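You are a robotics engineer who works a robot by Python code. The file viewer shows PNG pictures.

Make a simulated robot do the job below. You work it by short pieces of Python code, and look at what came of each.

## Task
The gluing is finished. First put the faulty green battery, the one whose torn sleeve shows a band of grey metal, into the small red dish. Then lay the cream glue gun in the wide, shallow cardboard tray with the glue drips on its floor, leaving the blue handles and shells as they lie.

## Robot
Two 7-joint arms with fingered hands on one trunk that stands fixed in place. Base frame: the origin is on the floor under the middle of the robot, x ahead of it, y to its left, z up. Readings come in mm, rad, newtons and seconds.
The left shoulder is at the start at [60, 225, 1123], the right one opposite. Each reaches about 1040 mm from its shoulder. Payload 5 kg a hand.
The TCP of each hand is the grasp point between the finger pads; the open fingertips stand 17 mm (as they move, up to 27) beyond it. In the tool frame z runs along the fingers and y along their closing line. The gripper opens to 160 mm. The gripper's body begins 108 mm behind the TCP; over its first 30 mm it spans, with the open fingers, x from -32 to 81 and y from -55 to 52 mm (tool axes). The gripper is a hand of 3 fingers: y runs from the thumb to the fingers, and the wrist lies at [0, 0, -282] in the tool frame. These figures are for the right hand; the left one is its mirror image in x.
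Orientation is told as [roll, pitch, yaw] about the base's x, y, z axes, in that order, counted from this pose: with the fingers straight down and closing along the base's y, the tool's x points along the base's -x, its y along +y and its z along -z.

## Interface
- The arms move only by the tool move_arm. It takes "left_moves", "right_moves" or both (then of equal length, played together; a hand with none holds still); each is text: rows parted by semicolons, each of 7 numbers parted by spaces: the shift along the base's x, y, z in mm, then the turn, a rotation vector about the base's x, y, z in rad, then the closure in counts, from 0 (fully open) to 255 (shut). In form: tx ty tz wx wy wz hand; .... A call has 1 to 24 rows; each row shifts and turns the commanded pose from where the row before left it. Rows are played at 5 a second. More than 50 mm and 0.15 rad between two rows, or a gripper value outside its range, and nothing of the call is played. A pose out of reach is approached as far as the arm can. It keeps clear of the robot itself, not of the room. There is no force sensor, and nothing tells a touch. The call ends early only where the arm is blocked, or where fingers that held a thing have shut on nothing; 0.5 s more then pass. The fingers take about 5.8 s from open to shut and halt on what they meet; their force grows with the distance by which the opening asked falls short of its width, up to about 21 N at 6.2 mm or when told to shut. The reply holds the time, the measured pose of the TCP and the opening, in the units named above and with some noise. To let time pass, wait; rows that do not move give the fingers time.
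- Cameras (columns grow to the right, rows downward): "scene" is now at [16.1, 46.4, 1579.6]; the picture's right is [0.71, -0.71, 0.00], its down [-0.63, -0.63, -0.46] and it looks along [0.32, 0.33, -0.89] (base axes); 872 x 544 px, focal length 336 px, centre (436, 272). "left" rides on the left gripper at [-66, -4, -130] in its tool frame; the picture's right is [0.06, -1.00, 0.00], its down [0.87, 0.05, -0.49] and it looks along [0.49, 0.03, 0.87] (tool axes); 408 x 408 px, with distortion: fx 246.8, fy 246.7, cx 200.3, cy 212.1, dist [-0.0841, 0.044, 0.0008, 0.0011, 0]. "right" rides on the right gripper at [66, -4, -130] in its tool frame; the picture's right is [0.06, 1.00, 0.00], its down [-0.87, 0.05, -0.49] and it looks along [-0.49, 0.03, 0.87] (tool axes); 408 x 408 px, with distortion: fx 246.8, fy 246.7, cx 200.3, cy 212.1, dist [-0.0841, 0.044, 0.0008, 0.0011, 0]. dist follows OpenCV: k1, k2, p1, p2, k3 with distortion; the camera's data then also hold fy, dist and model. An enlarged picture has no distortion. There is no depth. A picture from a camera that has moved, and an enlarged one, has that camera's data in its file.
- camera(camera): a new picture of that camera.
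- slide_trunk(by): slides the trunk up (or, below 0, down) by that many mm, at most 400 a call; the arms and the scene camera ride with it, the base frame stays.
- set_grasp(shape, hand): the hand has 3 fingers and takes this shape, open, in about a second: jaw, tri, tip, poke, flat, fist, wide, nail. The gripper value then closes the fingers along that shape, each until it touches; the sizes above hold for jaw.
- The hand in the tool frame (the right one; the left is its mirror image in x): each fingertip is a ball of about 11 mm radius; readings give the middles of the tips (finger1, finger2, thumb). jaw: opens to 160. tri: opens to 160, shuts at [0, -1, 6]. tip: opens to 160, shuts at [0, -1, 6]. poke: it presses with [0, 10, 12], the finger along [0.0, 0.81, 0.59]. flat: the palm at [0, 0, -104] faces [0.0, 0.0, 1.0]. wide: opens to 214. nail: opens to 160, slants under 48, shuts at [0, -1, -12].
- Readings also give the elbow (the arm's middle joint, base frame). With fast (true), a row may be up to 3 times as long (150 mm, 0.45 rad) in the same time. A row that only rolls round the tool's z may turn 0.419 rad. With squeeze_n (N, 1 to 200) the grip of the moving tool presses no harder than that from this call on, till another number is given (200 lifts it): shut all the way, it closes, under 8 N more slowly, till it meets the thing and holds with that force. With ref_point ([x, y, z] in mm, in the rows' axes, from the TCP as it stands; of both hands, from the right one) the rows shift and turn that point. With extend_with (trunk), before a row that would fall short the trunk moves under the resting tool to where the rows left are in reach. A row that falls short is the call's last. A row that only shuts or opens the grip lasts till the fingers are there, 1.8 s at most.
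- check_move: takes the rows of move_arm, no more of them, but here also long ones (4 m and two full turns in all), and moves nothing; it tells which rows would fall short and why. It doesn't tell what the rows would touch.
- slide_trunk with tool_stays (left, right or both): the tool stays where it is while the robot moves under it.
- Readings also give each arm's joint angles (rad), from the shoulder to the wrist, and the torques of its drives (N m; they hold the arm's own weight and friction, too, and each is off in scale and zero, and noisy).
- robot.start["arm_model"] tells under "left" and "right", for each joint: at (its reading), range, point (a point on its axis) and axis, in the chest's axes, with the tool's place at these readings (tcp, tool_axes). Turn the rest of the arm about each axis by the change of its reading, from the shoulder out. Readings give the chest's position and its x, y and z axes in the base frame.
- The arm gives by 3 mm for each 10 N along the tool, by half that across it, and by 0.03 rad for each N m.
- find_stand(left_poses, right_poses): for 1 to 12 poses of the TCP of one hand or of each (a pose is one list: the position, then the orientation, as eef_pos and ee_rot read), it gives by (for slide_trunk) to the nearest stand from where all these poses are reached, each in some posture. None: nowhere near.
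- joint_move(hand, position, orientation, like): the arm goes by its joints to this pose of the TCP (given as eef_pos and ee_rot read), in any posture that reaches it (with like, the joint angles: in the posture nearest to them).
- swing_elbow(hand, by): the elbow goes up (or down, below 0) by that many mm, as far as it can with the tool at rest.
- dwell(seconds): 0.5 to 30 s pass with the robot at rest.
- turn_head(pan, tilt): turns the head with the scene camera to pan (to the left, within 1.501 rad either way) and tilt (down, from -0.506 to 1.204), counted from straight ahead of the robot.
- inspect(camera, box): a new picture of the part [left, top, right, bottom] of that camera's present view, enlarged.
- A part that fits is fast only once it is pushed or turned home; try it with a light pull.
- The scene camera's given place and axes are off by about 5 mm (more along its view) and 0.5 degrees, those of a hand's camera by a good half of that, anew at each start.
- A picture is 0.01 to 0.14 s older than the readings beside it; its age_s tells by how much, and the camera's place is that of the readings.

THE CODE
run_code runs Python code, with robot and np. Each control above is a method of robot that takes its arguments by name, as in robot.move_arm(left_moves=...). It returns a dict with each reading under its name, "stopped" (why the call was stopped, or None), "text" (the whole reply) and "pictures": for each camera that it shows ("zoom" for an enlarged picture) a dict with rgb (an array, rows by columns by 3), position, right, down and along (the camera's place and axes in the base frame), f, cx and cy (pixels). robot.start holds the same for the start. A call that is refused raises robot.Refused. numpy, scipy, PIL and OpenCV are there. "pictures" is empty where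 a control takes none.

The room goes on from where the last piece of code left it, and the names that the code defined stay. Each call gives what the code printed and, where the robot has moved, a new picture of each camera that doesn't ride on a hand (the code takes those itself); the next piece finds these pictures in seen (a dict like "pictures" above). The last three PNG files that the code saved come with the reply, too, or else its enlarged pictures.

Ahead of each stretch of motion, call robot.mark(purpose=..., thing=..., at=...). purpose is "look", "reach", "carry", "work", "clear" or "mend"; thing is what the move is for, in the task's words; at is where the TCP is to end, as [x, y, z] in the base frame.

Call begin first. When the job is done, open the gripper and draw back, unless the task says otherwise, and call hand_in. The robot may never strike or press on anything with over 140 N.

Request:
begin()

```text
The code runs in /workdir/runs/start0.
time_s: 0.0
left_eef_pos: [334.6, 412.6, 1075.1]
left_ee_rot: [0.001, 0.002, 0.0]
left_finger_gap: 160.1
left_shape: jaw
left_fingertips: [[-14.7, 90.9, 5.6], [15.3, 90.9, 6.2], [0.9, -92.5, 5.3]]
left_joint angles: [0.478, -0.209, 0.117, 2.224, -0.688, 1.206, 1.045]
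left_joint torques: [-1.55, -10.74, 3.24, -6.93, 0.02, 0.06, -0.05]
left_elbow: [21.4, 337.9, 1508.0]
right_eef_pos: [526.5, 82.9, 1060.7]
right_ee_rot: [-0.001, -0.001, -0.001]
right_finger_gap: 160.1
right_shape: jaw
right_fingertips: [[15.2, 90.0, 7.4], [-15.3, 89.8, 6.8], [0.1, -92.1, 5.1]]
right_joint angles: [-0.735, 0.696, -0.105, 1.529, -0.613, 1.351, -1.185]
right_joint torques: [-6.75, -19.7, 4.18, -10.4, -0.16, 0.38, -0.21]
right_elbow: [274.7, -147.2, 1454.0]
trunk travel left (down, up): [-511.0, 79.0]
chest position: [0.7, 0.7, 1123.8]
chest axes: [[1.0, 0.0, 0.0], [0.0, 1.0, -0.0001], [0.0, 0.0001, 1.0]]
head pan, tilt: [0.789, 1.093]
at 0 s; pictures: scene
```

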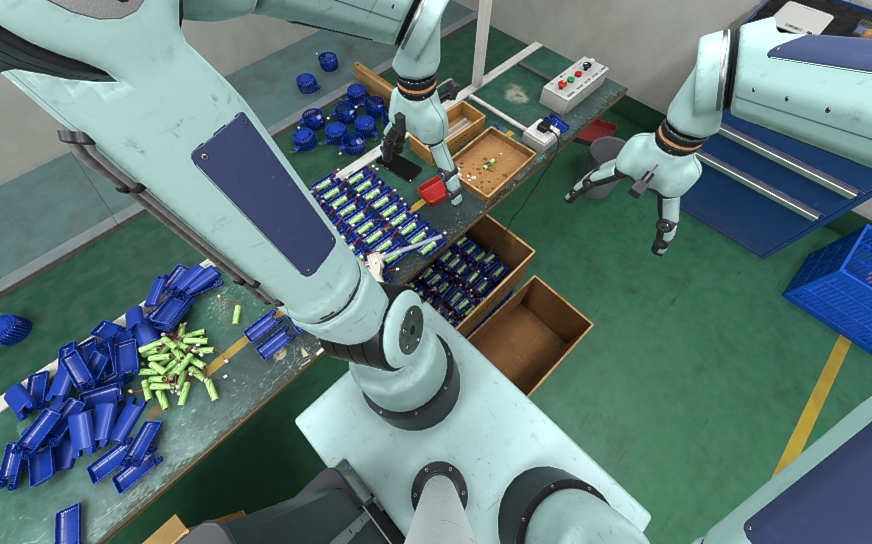

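```python
import json
print(robot.start.keys())
print(robot.start['arm_model'])
print({k:v for k,v in robot.start['pictures']['scene'].items() if k!='rgb'})
from PIL import Image
Z={}
def insp(cam,box,name):
    r=robot.inspect(camera=cam,box=box)
    p=r['pictures']['zoom']; Z[name]=p
    Image.fromarray(p['rgb']).save(name+'.png')
    return p
p=insp('scene',[380,80,580,240],'a')
p=insp('scene',[290,140,470,320],'b')
p=insp('scene',[120,260,320,430],'c')
print({k:v for k,v in p.items() if k!='rgb'},p['rgb'].shape)
```

```text
dict_keys(['stopped', 'text', 'time_s', 'left_eef_pos', 'left_ee_rot', 'left_finger_gap', 'left_shape', 'left_fingertips', 'left_joint angles', 'left_joint torques', 'left_elbow', 'right_eef_pos', 'right_ee_rot', 'right_finger_gap', 'right_shape', 'right_fingertips', 'right_joint angles', 'right_joint torques', 'right_elbow', 'trunk travel left (down, up)', 'chest position', 'chest axes', 'head pan, tilt', 'pictures', 'arm_model'])
{'left': {'at': [0.47874, -0.20909, 0.11641, 2.22285, -0.68696, 1.20637, 1.0458], 'range': [[-2.25147, 2.25147], [-1.46608, 2.05949], [-2.56563, 2.56563], [0.03491, 2.56563], [-2.86234, 2.86234], [-2.86234, 2.86234], [-3.00197, 3.00197]], 'point': [[60.0, 166.1, -160.3], [59.9, 224.7, 0.1], [37.7, 254.3, 114.8], [21.6, 338.6, 385.3], [132.5, 374.1, 358.0], [334.3, 413.6, 233.7], [334.2, 413.6, 163.7]], 'axis': [[0.0, 0.3428, 0.9394], [-0.4607, 0.8338, -0.3043], [0.1842, -0.2455, -0.9517], [-0.3567, 0.8856, -0.2975], [-0.8398, -0.1644, 0.5175], [-0.434, 0.7492, 0.5003], [0.0001, -0.0001, 1.0]], 'slides': [False, False, False, False, False, False, False], 'tcp': [334.2, 413.7, -48.0], 'tool_axes': [[-1.0, 0.0, 0.0001], [0.0, 1.0, 0.0001], [-0.0001, 0.0001, -1.0]]}, 'right': {'at': [-0.73409, 0.69621, -0.10455, 1.52873, -0.61244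, 1.35123, -1.18543], 'range': [[-2.25147, 2.25147], [-1.46608, 2.05949], [-2.56563, 2.56563], [0.03491, 2.56563], [-2.86234, 2.86234], [-2.86234, 2.86234], [-3.00197, 3.00197]], 'point': [[60.0, -166.4, -160.4], [59.9, -225.0, 0.1], [117.3, -208.0, 104.7], [275.9, -144.2, 331.2], [367.6, -68.4, 319.0], [525.2, 83.4, 219.7], [525.2, 83.4, 149.7]], 'axis': [[0.0, 0.343, -0.9393], [-0.67, 0.6974, 0.2546], [0.4761, 0.1403, 0.8682], [-0.6068, 0.7669, 0.2088], [0.656, 0.6316, -0.4133], [-0.3253, 0.8026, -0.5], [0.0001, 0.0003, -1.0]], 'slides': [False, False, False, False, False, False, False], 'tcp': [525.2, 83.4, -62.0], 'tool_axes': [[-1.0, 0.0002, -0.0001], [0.0002, 1.0, 0.0003], [0.0001, 0.0003, -1.0]]}}
{'position': array([  16.1,   46.4, 1579.6]), 'right': array([ 7.091e-01, -7.051e-01,  1.000e-04]), 'down': array([-0.6259, -0.6294, -0.4605]), 'along': array([ 0.3248,  0.3265, -0.8877]), 'f': 336.4, 'cx': 436.0, 'cy': 272.0, 'age_s': 0.025}
{'position': array([  16.1,   46.4, 1579.6]), 'right': array([ 7.091e-01, -7.051e-01,  1.000e-04]), 'down': array([-0.6259, -0.6294, -0.4605]), 'along': array([ 0.3248,  0.3265, -0.8877]), 'f': 1076.6, 'cx': 1127.2, 'cy': 38.4, 'age_s': 0.025} (544, 872, 3)
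at 0 s; pictures: a.png, b.png, c.png
```

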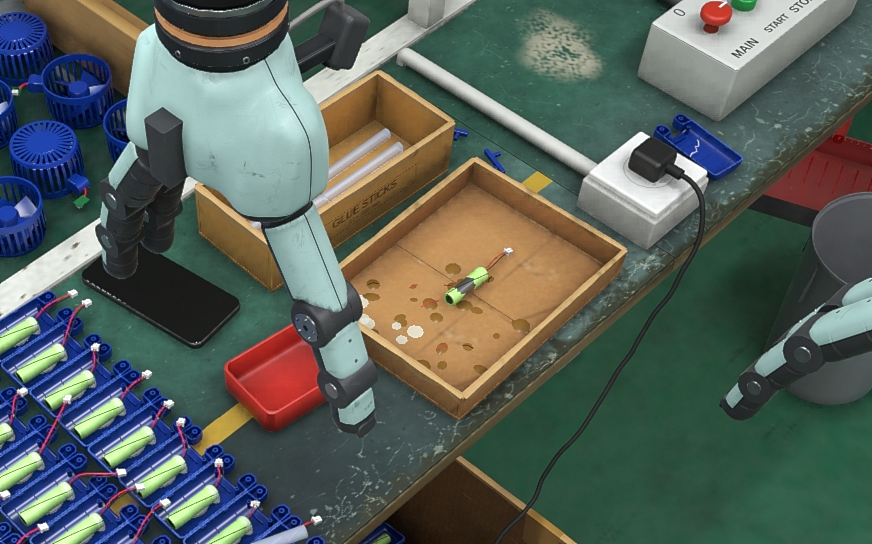

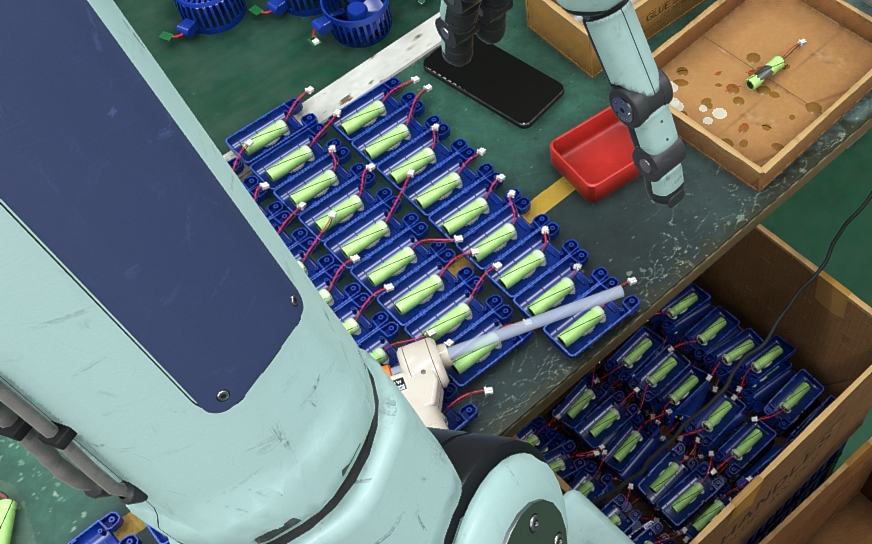

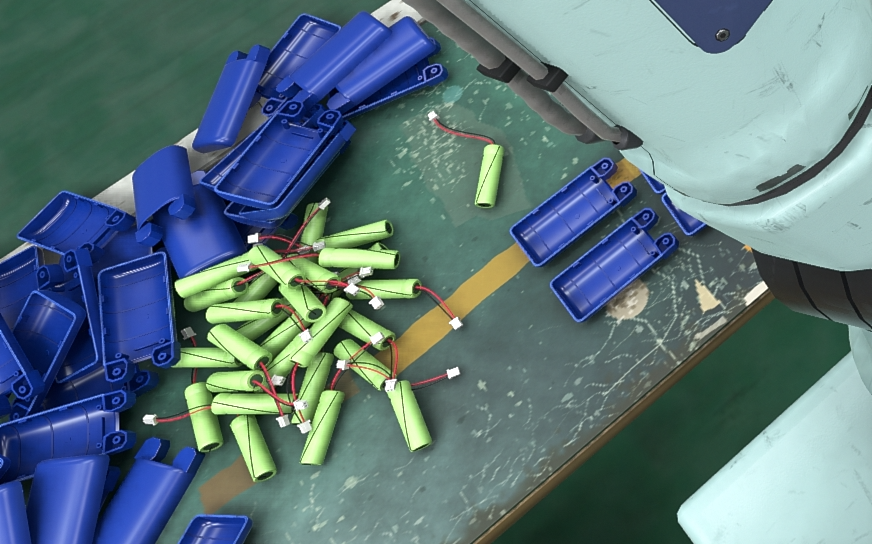

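```python
def cam(c,name,scale=2):
    r=robot.camera(camera=c); p=r['pictures'][c]; Z[name]=p
    im=Image.fromarray(p['rgb']); 
    if scale!=1: im=im.resize((im.width*scale,im.height*scale),Image.LANCZOS)
    im.save(name+'.png'); return p
def meta(p): return {k:v for k,v in p.items() if k!='rgb'}
print(meta(cam('left','l0')));print(meta(cam('right','r0')))
p=insp('scene',[450,125,540,205],'s_tray')
```

```text
{'position': array([ 401.4,  408.9, 1205.5]), 'right': array([-0.061 , -0.9982, -0.0011]), 'down': array([-0.8694,  0.0525,  0.4914]), 'along': array([-0.4905,  0.0309, -0.8709]), 'f': 246.8, 'cx': 200.3, 'cy': 212.1, 'fy': 246.7, 'dist': array([-0.0841,  0.044 ,  0.0008,  0.0011,  0.    ]), 'model': 'radial', 'age_s': 0.043}
{'position': array([ 459.3,   79.8, 1189.1]), 'right': array([-6.170e-02,  9.981e-01,  5.000e-04]), 'down': array([0.8704, 0.0534, 0.4895]), 'along': array([ 0.4885,  0.0306, -0.872 ]), 'f': 246.8, 'cx': 200.3, 'cy': 212.1, 'fy': 246.7, 'dist': array([-0.0841,  0.044 ,  0.0008,  0.0011,  0.    ]), 'model': 'radial', 'age_s': 0.046}
at 0 s; pictures: l0.png, r0.png, s_tray.png
```

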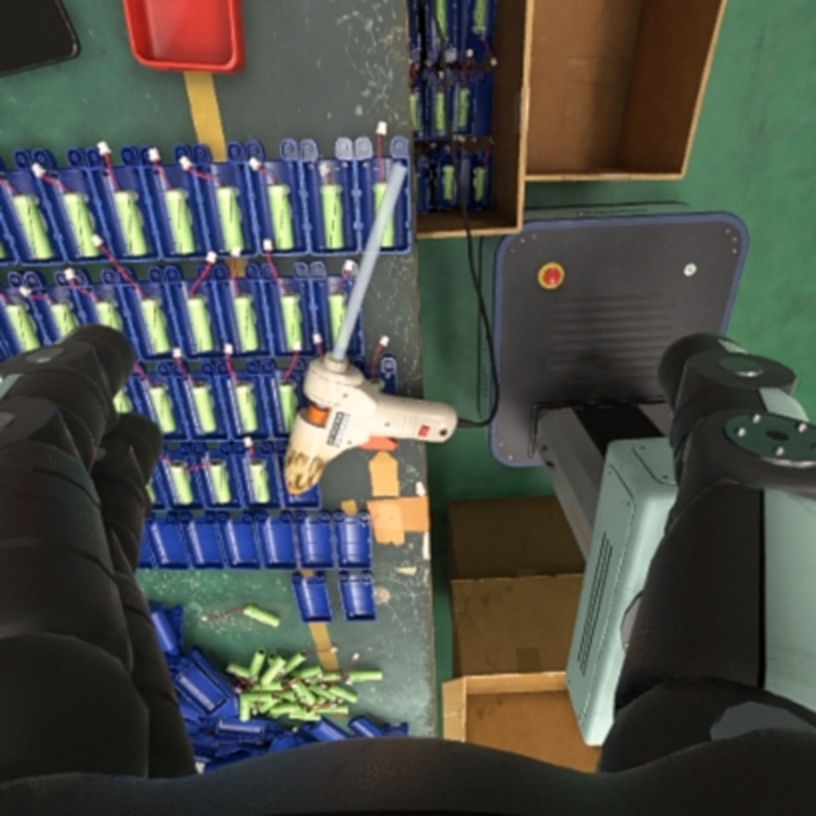

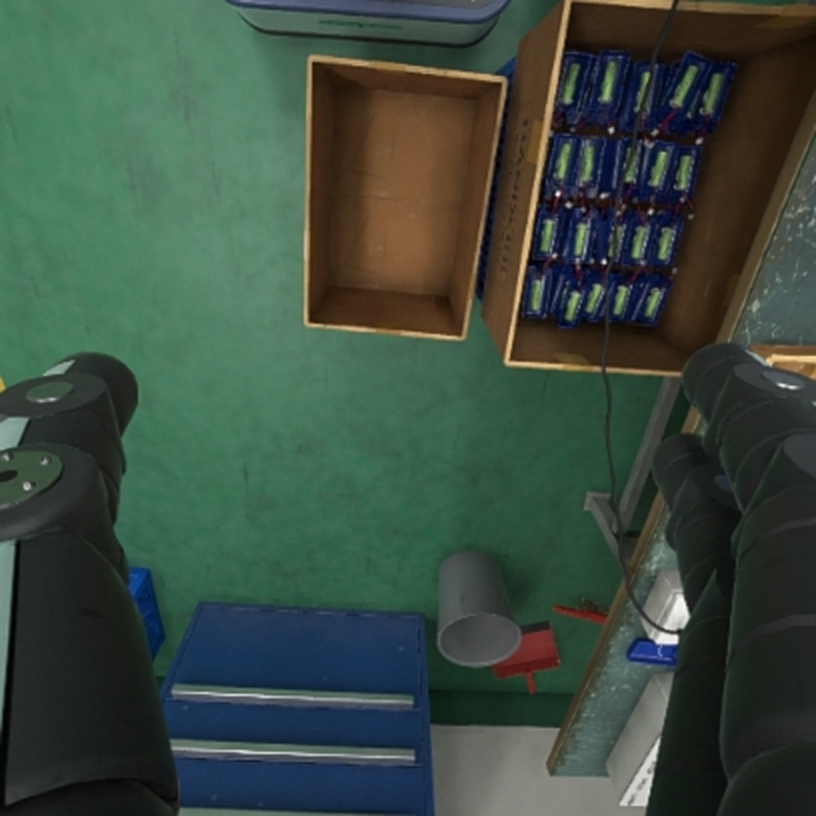

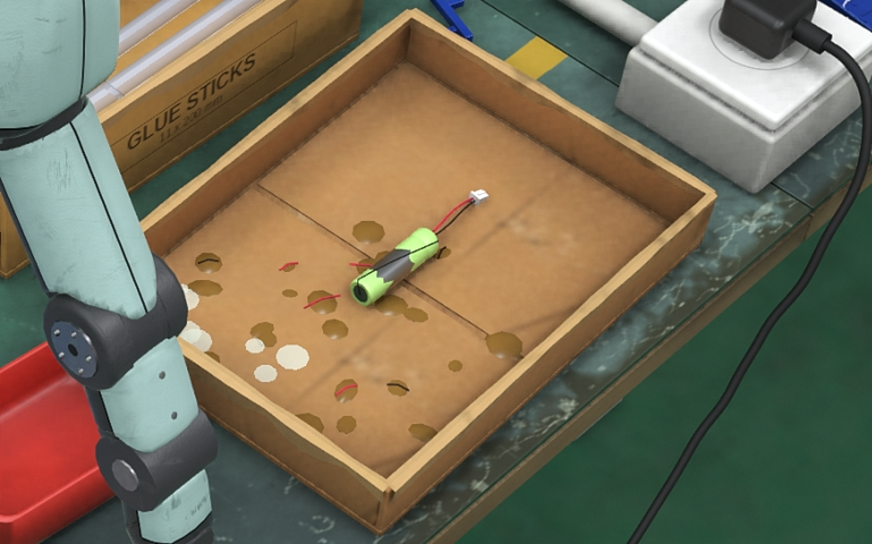

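```python
p=insp('left',[125,160,245,280],'l_gun');print(meta(p),p['rgb'].shape)
p=insp('left',[40,0,240,200],'l_dish');print(meta(p),p['rgb'].shape)
p=insp('scene',[350,215,460,295],'s_gun');print(meta(p),p['rgb'].shape)
for n in ['l_gun','l_dish']:
    im=Image.fromarray(Z[n]['rgb']); im.resize((im.width*2,im.height*2),Image.LANCZOS).save(n+'.png')
```

```text
{'position': array([ 401.4,  408.9, 1205.5]), 'right': array([-0.061 , -0.9982, -0.0011]), 'down': array([-0.8694,  0.0525,  0.4914]), 'along': array([-0.4905,  0.0309, -0.8709]), 'f': 828.0, 'cx': 256.5, 'cy': 177.1, 'age_s': 0.043} (408, 408, 3)
{'position': array([ 401.4,  408.9, 1205.5]), 'right': array([-0.061 , -0.9982, -0.0011]), 'down': array([-0.8694,  0.0525,  0.4914]), 'along': array([-0.4905,  0.0309, -0.8709]), 'f': 480.6, 'cx': 326.6, 'cy': 431.6, 'age_s': 0.043} (408, 408, 3)
{'position': array([  16.1,   46.4, 1579.6]), 'right': array([ 7.091e-01, -7.051e-01,  1.000e-04]), 'down': array([-0.6259, -0.6294, -0.4605]), 'along': array([ 0.3248,  0.3265, -0.8877]), 'f': 2287.8, 'cx': 646.8, 'cy': 387.6, 'age_s': 0.025} (544, 872, 3)
at 0 s; pictures: s_gun.png, l_gun.png, l_dish.png
```

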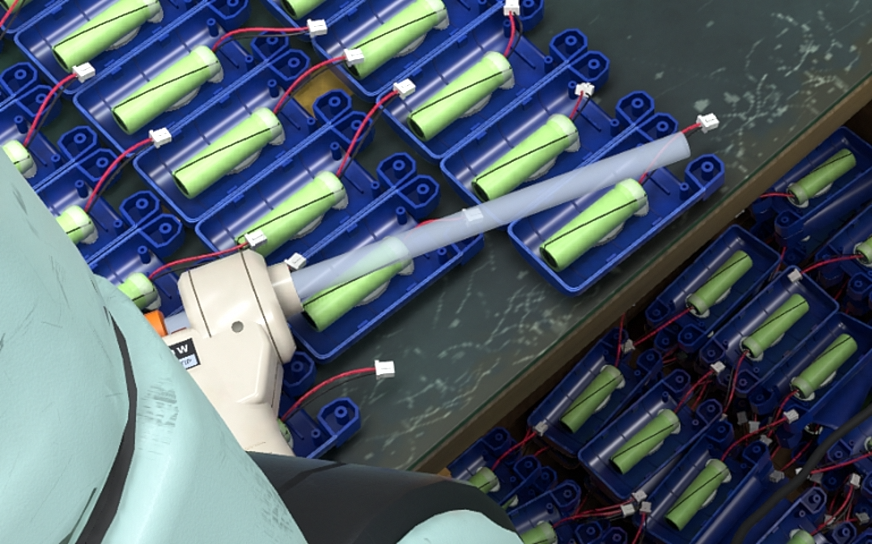

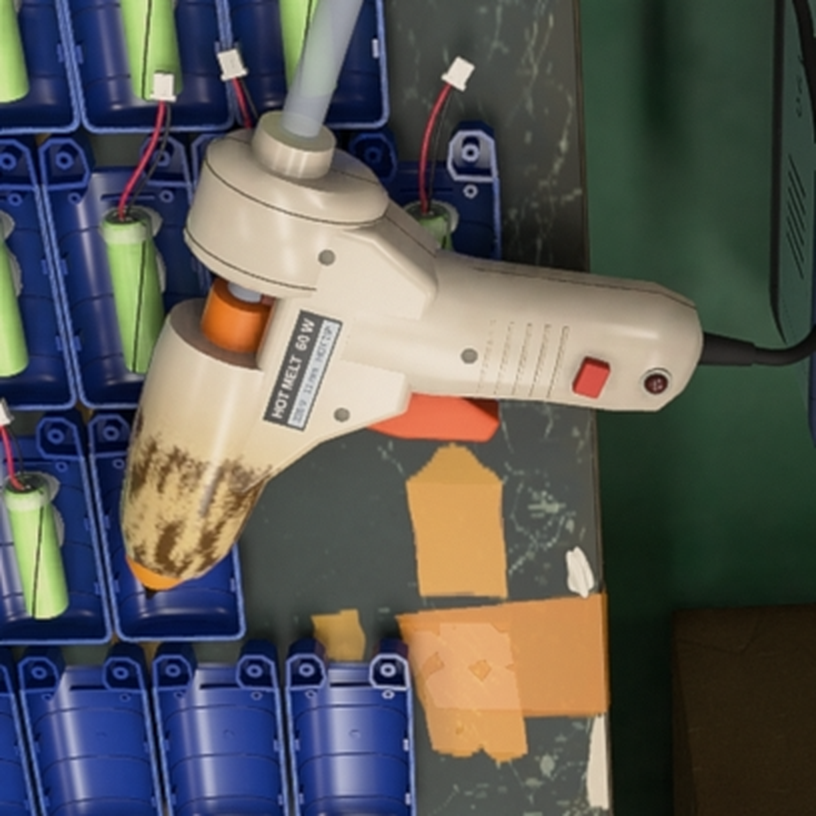

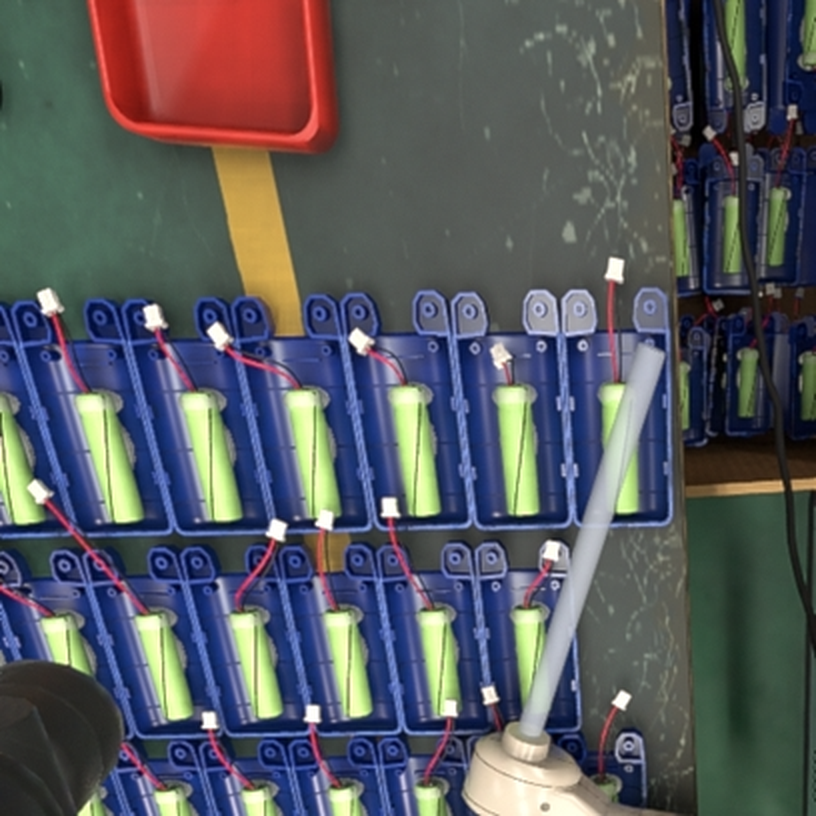

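```python
import cv2
np.set_printoptions(precision=2,suppress=True)
def ray(p,u,v):
    if isinstance(p,str): p=Z[p]
    if 'dist' in p and p.get('dist') is not None:
        K=np.array([[p['f'],0,p['cx']],[0,p.get('fy',p['f']),p['cy']],[0,0,1]])
        x,y=cv2.undistortPoints(np.array([[[u,v]]],float),K,np.array(p['dist']))[0,0]
    else:
        x=(u-p['cx'])/p['f'];y=(v-p['cy'])/p['f']
    d=np.array(p['right'])*x+np.array(p['down'])*y+np.array(p['along'])
    return np.array(p['position'],float),d/np.linalg.norm(d)
def tri(*obs):
    A=np.zeros((3,3));b=np.zeros(3);R=[ray(*o) for o in obs]
    for o,d in R:
        M=np.eye(3)-np.outer(d,d);A+=M;b+=M@o
    P=np.linalg.solve(A,b)
    return P,[round(float(np.linalg.norm(np.cross(P-o,d))),1) for o,d in R]
def onz(p,u,v,z):
    o,d=ray(p,u,v);return o+d*(z-o[2])/d[2]
def proj(p,P):
    if isinstance(p,str): p=Z[p]
    q=np.array(P)-p['position'];x=q@p['right']/(q@p['along']);y=q@p['down']/(q@p['along'])
    if 'dist' in p:
        k1,k2,p1,p2,k3=p['dist'];r2=x*x+y*y;s=1+k1*r2+k2*r2*r2
        x,y=x*s+2*p1*x*y+p2*(r2+2*x*x),y*s+p1*(r2+2*y*y)+2*p2*x*y
    return np.array([p['cx']+p['f']*x,p['cy']+p['f']*y])
print('stick end',tri(('s_gun',685,146),('l_dish',325,175)))
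print('stick entry',tri(('s_gun',296,288),('l_gun',151.5,64)))
print('screw',tri(('s_gun',237,326),('l_gun',163.5,128.5)))
print('conn',tri(('s_gun',385,369),('l_gun',229.5,36.5)))
print('conn2',tri(('s_gun',708,122),('l_dish',307,135)))
print('lug',tri(('s_gun',341,412),('l_gun',236,75)))
print('lug2',tri(('s_gun',708,167),('l_dish',325,153.5)))
print('yellow/dish',tri(('a',240,404),('l_dish',107,74)))
print('phone corner',tri(('a',195,346),('l0',38,27)))
for z in (740,750,760,770):
    print(z,'edge',onz('s_gun',420,461,z),onz('s_gun',860,77,z),onz('l_gun',291,50,z),onz('l_dish',335,50,z))
```

```text
stick end (array([394.  , 408.69, 787.7 ]), [3.3, 3.3])
stick entry (array([238.7 , 474.18, 781.82]), [3.0, 3.0])
screw (array([206.87, 469.62, 797.01]), [3.2, 3.2])
conn (array([244.8 , 431.39, 761.15]), [3.5, 3.5])
conn2 (array([421.78, 421.43, 762.72]), [3.1, 3.1])
lug (array([220.14, 429.96, 758.75]), [3.0, 3.0])
lug2 (array([408.45, 408.15, 756.51]), [3.1, 3.1])
yellow/dish (array([472.22, 571.86, 745.1 ]), [4.3, 4.3])
phone corner (array([486.96, 648.09, 752.9 ]), [4.4, 4.4])
740 edge [234.19 396.39 740.  ] [500.28 398.7  740.  ] [224.53 399.68 740.  ] [474.76 398.48 740.  ]
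750 edge [231.59 392.22 750.  ] [494.51 394.5  750.  ] [228.33 399.88 750.  ] [473.19 398.7  750.  ]
760 edge [228.99 388.06 760.  ] [488.74 390.3  760.  ] [232.13 400.07 760.  ] [471.61 398.93 760.  ]
770 edge [226.4  383.89 770.  ] [482.98 386.11 770.  ] [235.93 400.27 770.  ] [470.03 399.15 770.  ]
at 0 s; pictures: none, as the robot has not moved
```

```python
zt=742
print('bat ends',onz('s_tray',362,293,zt+11),onz('s_tray',432,240,zt+11),'conn',onz('s_tray',479,196,zt+8))
print('tray near bottom corner',onz('s_tray',382,534,zt))
for h in (30,35,40,45):
    print(h,'tray top corners',[onz('s_tray',u,v,zt+h) for u,v in [(388,490),(717,193),(413,9)]])
print('tray far inner floor corner',onz('s_tray',405,60,zt+3))
for h in (20,25,30):
    print(h,'dish',[onz('a',u,v,zt+h) for u,v in [(221,366),(270,421)]],[onz('l_dish',u/2,v/2,zt+h) for u,v in [(108,138),(333,154)]])
for n,(u,v,z) in dict(nozzle=(152,588,780),back=(303,128,782),butt=(702,347,775),switch=(592,378,790),led=(656,382,790),screw2=(469,355,790),screw3=(342,414,795),screw1=(327,257,797),trig=(490,435,775),gripA=(560,270,775),gripB=(545,405,775),top1=(187,240,782),top2=(160,330,782)).items():
    print(n,onz('l_gun',u/2,v/2,z))
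print('socket',[onz('a',u,v,zt) for u,v in [(578,207),(646,248)]], onz('a',680,175,zt+60))
p=insp('scene',[400,150,490,220],'s_dish')
p=insp('scene',[420,100,620,340],'s_cord')
p=insp('left',[200,0,300,240],'l_cord')
```

```text
bat ends [703.06 512.17 753.  ] [753.76 511.07 753.  ] conn [795.87 515.73 750.  ]
tray near bottom corner [606.66 413.09 742.  ]
30 tray top corners [array([606.22, 414.49, 772.  ]), array([858.89, 422.91, 772.  ]), array([852.73, 612.5 , 772.  ])]
35 tray top corners [array([602.57, 412.21, 777.  ]), array([853.67, 420.58, 777.  ]), array([847.55, 608.99, 777.  ])]
40 tray top corners [array([598.92, 409.93, 782.  ]), array([848.45, 418.25, 782.  ]), array([842.37, 605.49, 782.  ])]
45 tray top corners [array([595.26, 407.65, 787.  ]), array([843.24, 415.92, 787.  ]), array([837.19, 601.98, 787.  ])]
tray far inner floor corner [848.36 609.01 745.  ]
20 dish [array([483.19, 601.83, 762.  ]), array([470.47, 524.11, 762.  ])] [array([472.89, 608.12, 762.  ]), array([463.01, 525.68, 762.  ])]
25 dish [array([480.34, 598.43, 767.  ]), array([467.69, 521.19, 767.  ])] [array([472.08, 605.88, 767.  ]), array([462.31, 524.36, 767.  ])]
30 dish [array([477.48, 595.03, 772.  ]), array([464.91, 518.27, 772.  ])] [array([471.28, 603.63, 772.  ]), array([461.62, 523.05, 772.  ])]
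nozzle [ 82.81 544.8  780.  ]
back [237.03 476.77 782.  ]
butt [158.   367.85 775.  ]
switch [158.08 401.22 790.  ]
led [155.61 382.69 790.  ]
screw2 [167.89 436.32 790.  ]
screw3 [153.29 474.28 795.  ]
screw1 [204.96 472.44 797.  ]
trig [130.94 432.96 775.  ]
gripA [186.12 408.85 775.  ]
gripB [140.67 415.55 775.  ]
top1 [205.45 513.67 782.  ]
top2 [177.17 526.09 782.  ]
socket [array([902.52, 510.07, 742.  ]), array([905.13, 425.  , 742.  ])] [944.57 434.22 802.  ]
at 0 s; pictures: s_dish.png, s_cord.png, l_cord.png
```

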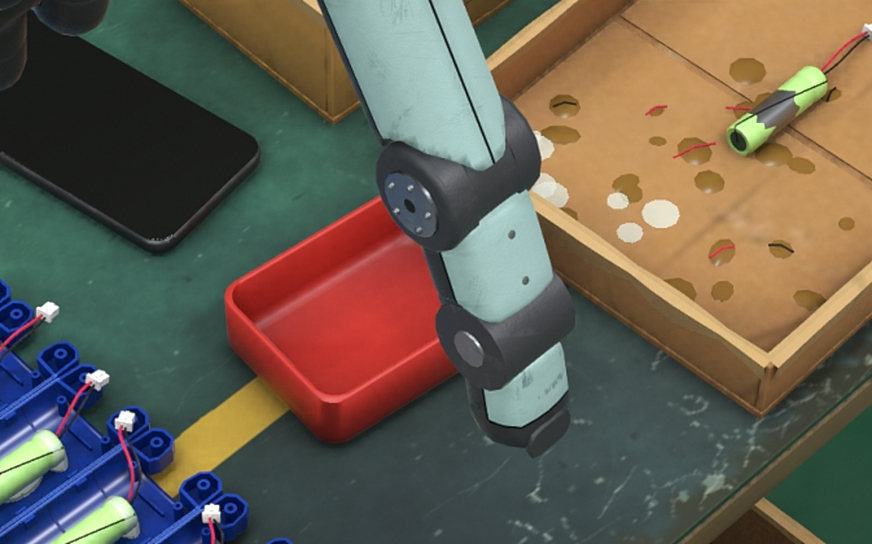

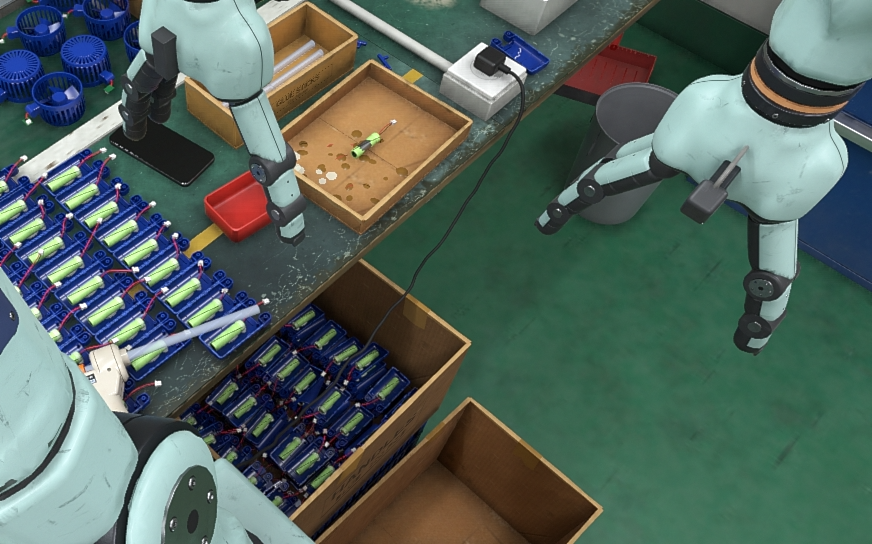

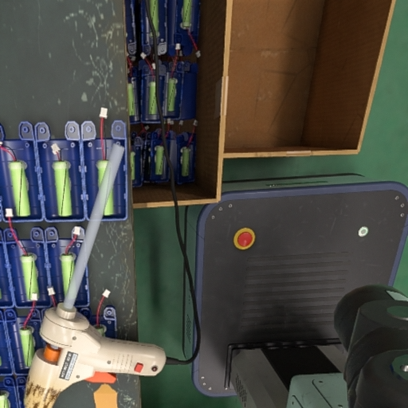

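```python
from PIL import ImageDraw
def ortho(p,x0,x1,y0,y1,z,s=4,name='o',grid=20,marks=()):
    # picture: right = +x, up = +y
    if isinstance(p,str): p=Z[p]
    xs=x0+(np.arange(int((x1-x0)*s))+.5)/s; ys=y1-(np.arange(int((y1-y0)*s))+.5)/s
    X,Y=np.meshgrid(xs,ys);P=np.stack([X,Y,np.full_like(X,z)],-1)
    uv=proj(p,P)
    im=cv2.remap(p['rgb'],(uv[0]-.5).astype('f4'),(uv[1]-.5).astype('f4'),cv2.INTER_CUBIC)
    im=Image.fromarray(im);d=ImageDraw.Draw(im,'RGBA')
    for x in np.arange(np.ceil(x0/grid)*grid,x1,grid):
        d.line([((x-x0)*s,0),((x-x0)*s,im.height)],fill=(255,255,0,70));d.text(((x-x0)*s+2,2),str(int(x)),fill=(255,255,0))
    for y in np.arange(np.ceil(y0/grid)*grid,y1,grid):
        d.line([(0,(y1-y)*s),(im.width,(y1-y)*s)],fill=(255,255,0,70));d.text((2,(y1-y)*s+2),str(int(y)),fill=(255,255,0))
    for x,y,r in marks:
        d.ellipse([(x-r-x0)*s,(y1-y-r)*s,(x+r-x0)*s,(y1-y+r)*s],outline=(255,0,255,255),width=2)
    im.save(name+'.png');return im
p=insp('left',[135,170,240,255],'l_gun2')
im=Image.fromarray(p['rgb']); im.resize((im.width*2,im.height*2),Image.LANCZOS).save('l_gun2.png')
ortho('l_gun',50,280,330,570,781,name='o')
print(robot.check_move(left_moves='394 100 -200 0 0 0 200; 0 0 -120 0 0 0 200')['text'])
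for yaw in (-1.7,-1.2,-0.4,0.5,1.0,1.45):
    print(yaw,robot.check_move(left_moves=f'180 150 -200 0 0 0 200; -345 -100 0 0 0 {yaw} 200; 0 0 -90 0 0 0 200; 0 0 90 0 0 0 200; 560 60 0 0 0 0.35 200; 0 0 -100 0 0 0 200')['text'])
```

```text
every row is in reach
left fingertips at the last pose, as now bent (base frame): [[743.0, 605.0, 749.0], [713.0, 605.0, 749.0], [728.0, 422.0, 750.0]]
-1.7 left hand would fall short: row 2, 3, 4 (row 2: joint 4 at its end (1 is at the shoulder); short by 40.0 mm and 0.175 rad; another posture of the arm reaches the last pose; with extend_with the robot looks for a place from which the rows are in reach)
left fingertips at the last pose, as now bent (base frame): [[821.0, 529.0, 769.0], [815.0, 558.0, 769.0], [640.0, 504.0, 770.0]]
-1.2 left hand would fall short: row 2, 3, 4 (row 2: joint 4 at its end (1 is at the shoulder); short by 40.0 mm and 0.14 rad; another posture of the arm reaches the last pose; with extend_with the robot looks for a place from which the rows are in reach)
left fingertips at the last pose, as now bent (base frame): [[808.0, 573.0, 769.0], [788.0, 595.0, 769.0], [660.0, 463.0, 770.0]]
-0.4 left hand would fall short: row 2, 3, 4 (row 2: joint 4 at its end (1 is at the shoulder); short by 40.0 mm and 0.052 rad; another posture of the arm reaches the last pose; with extend_with the robot looks for a place from which the rows are in reach)
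left fingertips at the last pose, as now bent (base frame): [[749.0, 614.0, 769.0], [719.0, 615.0, 769.0], [725.0, 432.0, 770.0]]
0.5 left hand would fall short: row 2, 3, 4 (row 2: joint 4 at its end (1 is at the shoulder); short by 40.0 mm and 0.052 rad; another posture of the arm reaches the last pose; with extend_with the robot looks for a place from which the rows are in reach)
left fingertips at the last pose, as now bent (base frame): [[671.0, 595.0, 769.0], [651.0, 573.0, 769.0], [798.0, 463.0, 770.0]]
1.0 left hand would fall short: row 2, 3, 4 (row 2: joint 4 at its end (1 is at the shoulder); short by 40.0 mm and 0.105 rad; another posture of the arm reaches the last pose; with extend_with the robot looks for a place from which the rows are in reach)
left fingertips at the last pose, as now bent (base frame): [[644.0, 558.0, 769.0], [637.0, 529.0, 769.0], [819.0, 504.0, 770.0]]
1.45 left hand would fall short: row 2, 3, 4 (row 2: joint 4 at its end (1 is at the shoulder); short by 36.0 mm and 0.14 rad; another posture of the arm reaches the last pose; with extend_with the robot looks for a place from which the rows are in reach)
left fingertips at the last pose, as now bent (base frame): [[637.0, 518.0, 769.0], [644.0, 489.0, 769.0], [819.0, 545.0, 770.0]]
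at 0 s; pictures: scene, l_gun2.png, o.png
```

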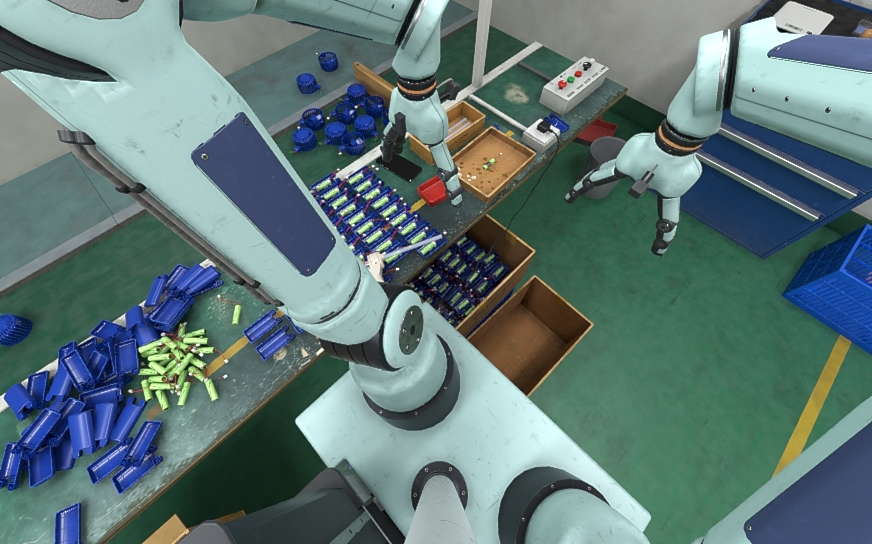

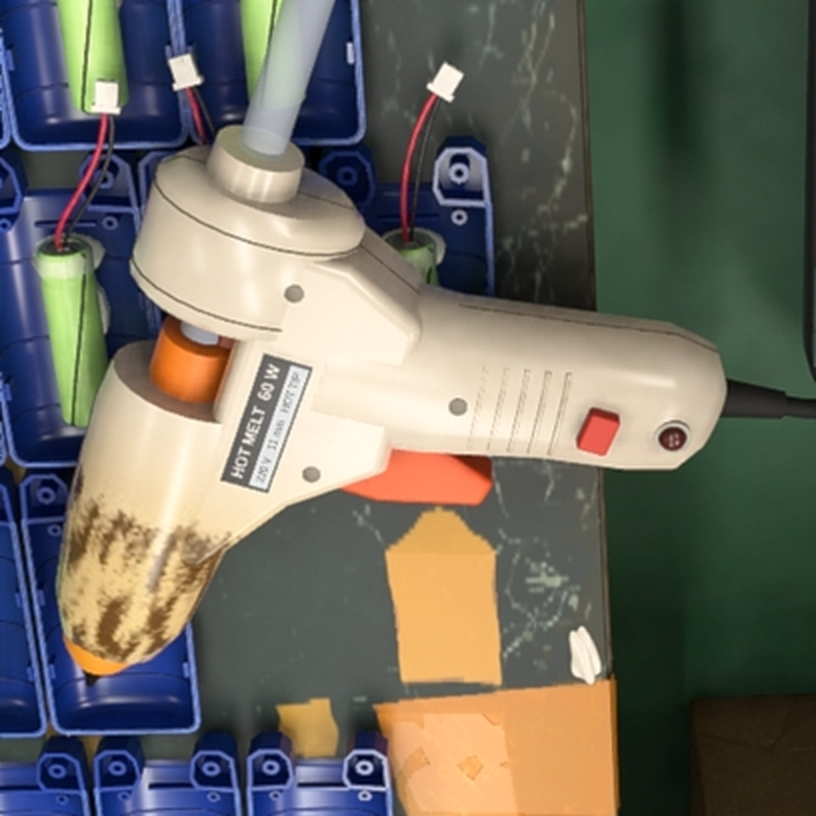

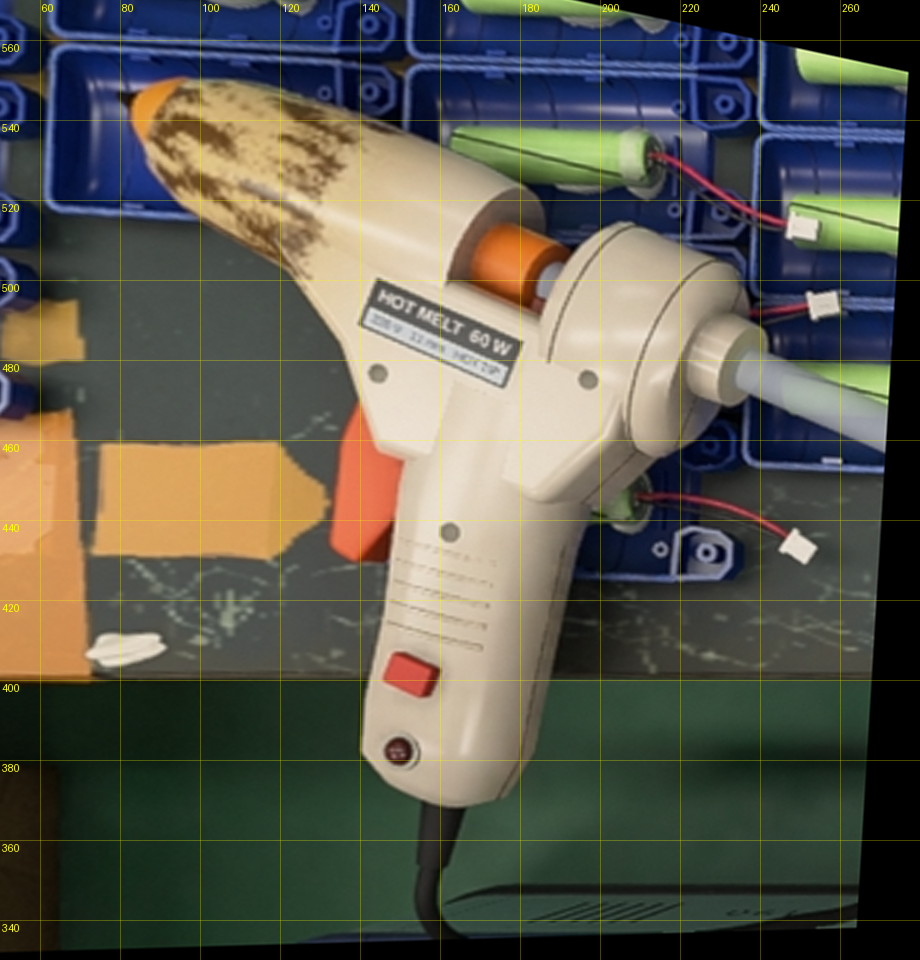

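```python
from scipy.spatial.transform import Rotation as Rot
AM=robot.start['arm_model']['left']
def fk(q):
    T=np.eye(4);pts=[]
    for i in range(7):
        p=np.array(AM['point'][i]);a=np.array(AM['axis'][i]);a=a/np.linalg.norm(a)
        pts.append(T[:3,:3]@p+T[:3,3])
        R=Rot.from_rotvec(a*(q[i]-AM['at'][i])).as_matrix();M=np.eye(4);M[:3,:3]=R;M[:3,3]=p-R@p;T=T@M
    return np.array(pts),T[:3,:3]@np.array(AM['tcp'])+T[:3,3],T[:3,:3]
for q4 in (0.035,0.15,0.3,0.5,0.7,2.4,2.5,2.565):
    q=list(AM['at']);q[3]=q4;P,_,_=fk(q);print(q4,np.linalg.norm(P[5]-P[1]))
R0=np.diag([-1.,1,-1])
def Rg(yaw,tilt):  # lean about the closing axis, wrist away from the camera side
    return Rot.from_euler('z',yaw)*Rot.from_euler('y',-tilt)
def rows_to(p0,r0,poses):
    out=[]
    for p,r,g in poses:
        d=np.array(p,float)-p0;w=(r*r0.inv()).as_rotvec()
        out.append(' '.join([f'{v:.2f}' for v in d]+[f'{v:.4f}' for v in w]+[str(int(round(g)))]));p0=np.array(p,float);r0=r
    return '; '.join(out)
P0=np.array(robot.start['left_eef_pos']);I=Rot.identity()
for t in (0.25,0.3,0.35,0.4):
    r=Rg(-1.70,t);r2=Rot.from_euler('z',0.55)*r
    print(t,r.apply([0,0,282]),robot.check_move(left_moves=rows_to(P0,I,[((728,512,760),I,0),((510,560,850),I,0),((175,440,860),r,0),((167,415,778),r,0),((167,415,830),r,0),((450,400,850),r,0),((757,486,840),r2,0),((757,486,768),r2,0)]))['text'])
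```

```text
0.035 756.2450599047315
0.15 758.7196858661008
0.3 758.1935057932955
0.5 750.891517153987
0.7 736.1182746507029
2.4 349.0853633394318
2.5 315.3270893572161
2.565 293.01130179610715
0.25 [  8.99  69.19 273.23] left hand would fall short: row 5 (row 5: joint 4 at its end (1 is at the shoulder); short by 35.0 mm and 0.0 rad; another posture of the arm reaches the last pose; with extend_with the robot looks for a place from which the rows are in reach)
left fingertips at the last pose, as now bent (base frame): [[846.0, 510.0, 766.0], [834.0, 536.0, 758.0], [673.0, 448.0, 763.0]]
0.3 [ 10.74  82.64 269.4 ] every row is in reach
left fingertips at the last pose, as now bent (base frame): [[846.0, 510.0, 767.0], [835.0, 536.0, 758.0], [673.0, 448.0, 763.0]]
0.35 [ 12.46  95.89 264.9 ] every row is in reach
left fingertips at the last pose, as now bent (base frame): [[846.0, 510.0, 767.0], [835.0, 535.0, 757.0], [673.0, 448.0, 763.0]]
0.4 [ 14.15 108.9  259.74] every row is in reach
left fingertips at the last pose, as now bent (base frame): [[846.0, 510.0, 768.0], [835.0, 535.0, 757.0], [674.0, 448.0, 763.0]]
at 0 s; pictures: scene
```

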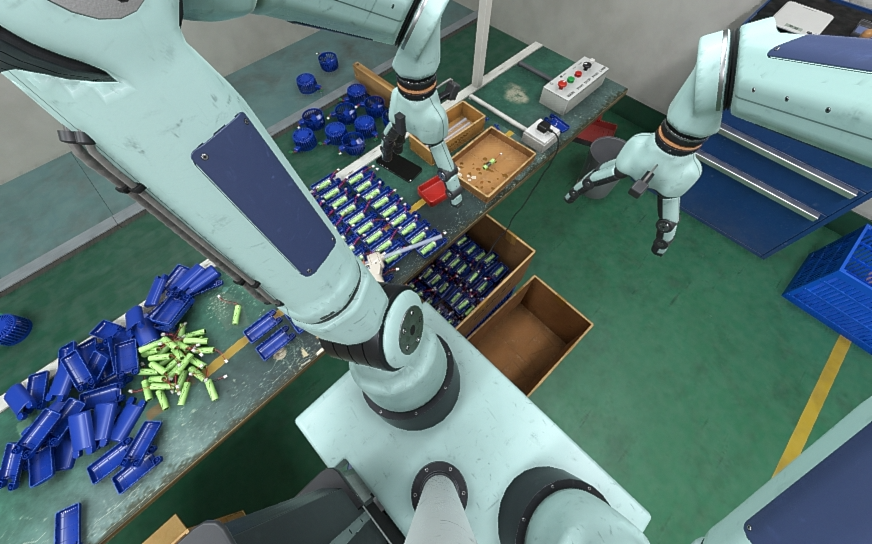

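```python
from scipy.spatial.transform import Slerp
from scipy.interpolate import CubicSpline, PchipInterpolator
S=dict(p=np.array([334.6,413.0,1075.3]),r=Rot.identity(),g=0)
def show(r):
    print('t',r['time_s'],'stopped',r['stopped'],'pos',r['left_eef_pos'],'rot',list(r['left_ee_rot']),'gap',r['left_finger_gap'])
    print(' tips',np.array(r['left_fingertips']).tolist(),'q',list(r['left_joint angles']),'tau',list(r['left_joint torques']),'elbow',r['left_elbow'],'chest',r['chest position'])
def plan(wps,n,r=None,g=None,rspan=(0,1),gspan=(0,1),ease=True):
    pts=np.array([S['p']]+[np.array(w,float) for w in wps])
    d=np.r_[0,np.cumsum(np.maximum(np.linalg.norm(np.diff(pts,axis=0),axis=1),1e-3))];d/=d[-1]
    f=PchipInterpolator(d,pts)
    r=S['r'] if r is None else r; g=S['g'] if g is None else g
    sl=Slerp([0,1],Rot.concatenate([S['r'],r]));out=[]
    for i in range(1,n+1):
        t=i/n;s=(0.35*t+0.65*(3*t*t-2*t**3)) if ease else t
        s=min(s,1)
        out.append((f(s),sl(np.clip((s-rspan[0])/(rspan[1]-rspan[0]),0,1)),S['g']+(g-S['g'])*np.clip((t-gspan[0])/(gspan[1]-gspan[0]),0,1)))
    return out
def play(poses,**kw):
    global last
    last=robot.move_arm(left_moves=rows_to(S['p'],S['r'],poses),**kw)
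    S['p'],S['r'],S['g']=np.array(poses[-1][0],float),poses[-1][1],poses[-1][2]
    show(last)
    if last['stopped'] or 'short' in last['text']: print(last['text'])
    return last
robot.mark(purpose='reach',thing='faulty green battery',at=[728,512,752])
r=robot.set_grasp(shape='nail',hand='left');show(r)
r=play(plan([(690,503,885)],17,g=145))
print(r['text'])
p=cam('left','l1');print(meta(p))
```

```text
t 0.9 stopped None pos [334.6, 412.6, 1075.1] rot [0.001, 0.002, 0.0] gap 160.1
 tips [[-14.7, 90.9, 5.6], [15.3, 90.9, 6.2], [0.9, -92.5, 5.3]] q [0.478, -0.209, 0.117, 2.224, -0.688, 1.206, 1.045] tau [-1.64, -10.6, 3.33, -7.12, 0.0, 0.1, -0.09] elbow [21.4, 337.9, 1508.0] chest [0.7, 0.7, 1123.8]
t 4.8 stopped None pos [688.3, 504.5, 883.8] rot [0.001, 0.003, 0.0] gap 70.0
 tips [[-15.3, 42.4, 3.5], [14.7, 41.3, 3.9], [0.3, -46.1, 4.1]] q [0.415, 0.874, 0.08, 1.073, -0.801, 1.304, 1.019] tau [-9.17, -32.98, 4.22, -7.09, 0.1, 0.05, -0.01] elbow [365.4, 424.3, 1292.1] chest [0.6, 0.7, 1124.3]
time_s: 4.8
left_eef_pos: [688.3, 504.5, 883.8]
left_ee_rot: [0.001, 0.003, 0.0]
left_finger_gap: 70.0
left_shape: nail
left_fingertips: [[-15.3, 42.4, 3.5], [14.7, 41.3, 3.9], [0.3, -46.1, 4.1]]
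left_joint angles: [0.415, 0.874, 0.08, 1.073, -0.801, 1.304, 1.019]
left_joint torques: [-9.17, -32.98, 4.22, -7.09, 0.1, 0.05, -0.01]
left_elbow: [365.4, 424.3, 1292.1]
right_eef_pos: [526.5, 83.0, 1060.6]
right_ee_rot: [-0.001, -0.001, -0.001]
right_finger_gap: 160.1
right_shape: jaw
right_fingertips: [[15.2, 90.0, 7.4], [-15.3, 89.8, 6.8], [0.1, -92.1, 5.1]]
right_joint angles: [-0.735, 0.696, -0.105, 1.529, -0.613, 1.349, -1.185]
right_joint torques: [-6.57, -19.01, 3.85, -9.54, -0.33, 0.33, -0.12]
right_elbow: [275.1, -142.6, 1454.1]
left joints allow a turn about the tool's z of: [4.189, -3.316]
trunk travel left (down, up): [-511.0, 79.0]
chest position: [0.6, 0.7, 1124.3]
chest axes: [[1.0, 0.0, 0.0], [0.0, 1.0, -0.0001], [0.0, 0.0001, 1.0]]
head pan, tilt: [0.789, 1.093]
{'position': array([ 755.5,  499.8, 1013.2]), 'right': array([-0.06, -1.  ,  0.  ]), 'down': array([-0.87,  0.05,  0.49]), 'along': array([-0.49,  0.03, -0.87]), 'f': 246.8, 'cx': 200.3, 'cy': 212.1, 'fy': 246.7, 'dist': array([-0.08,  0.04,  0.  ,  0.  ,  0.  ]), 'model': 'radial', 'age_s': 0.044}
at 5 s; pictures: scene, l1.png
```

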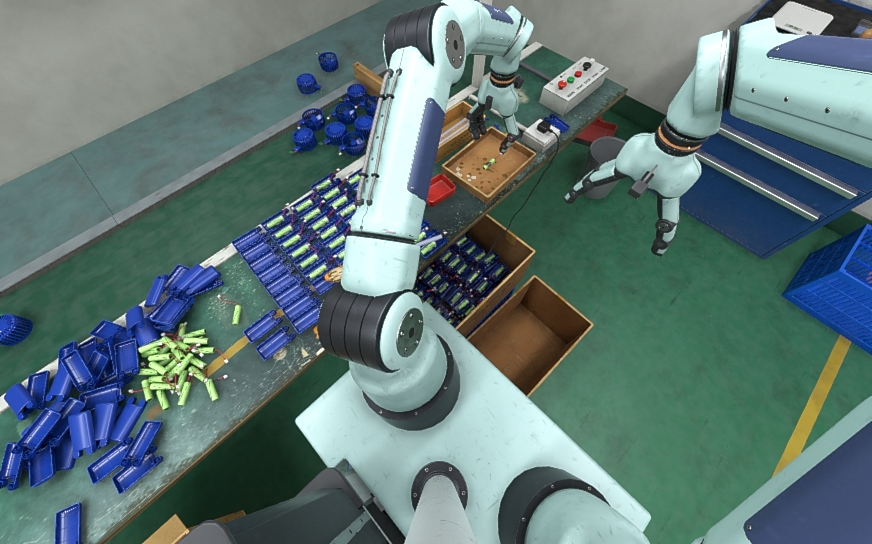

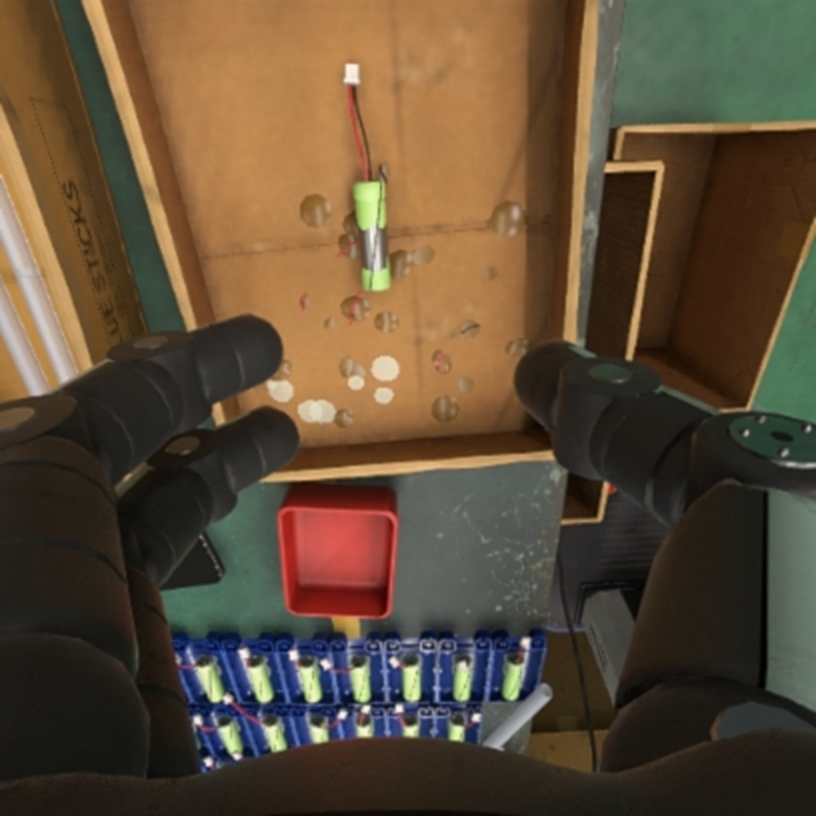

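```python
def insp2(cam,box,name):
    p=insp(cam,box,name);im=Image.fromarray(p['rgb'])
    if cam!='scene': im.resize((im.width*2,im.height*2),Image.LANCZOS).save(name+'.png')
    return p
insp('scene',[435,120,545,210],'s_tray2')
insp('scene',[315,240,385,300],'s_noz')
insp2('left',[100,20,300,220],'l1_bat')
insp2('left',[120,220,290,390],'l1_dish')
Image.fromarray(Z['s_tray2']['rgb']).save('s_tray2.png')
```

```text
at 5 s; pictures: l1_bat.png, l1_dish.png, s_tray2.png
```

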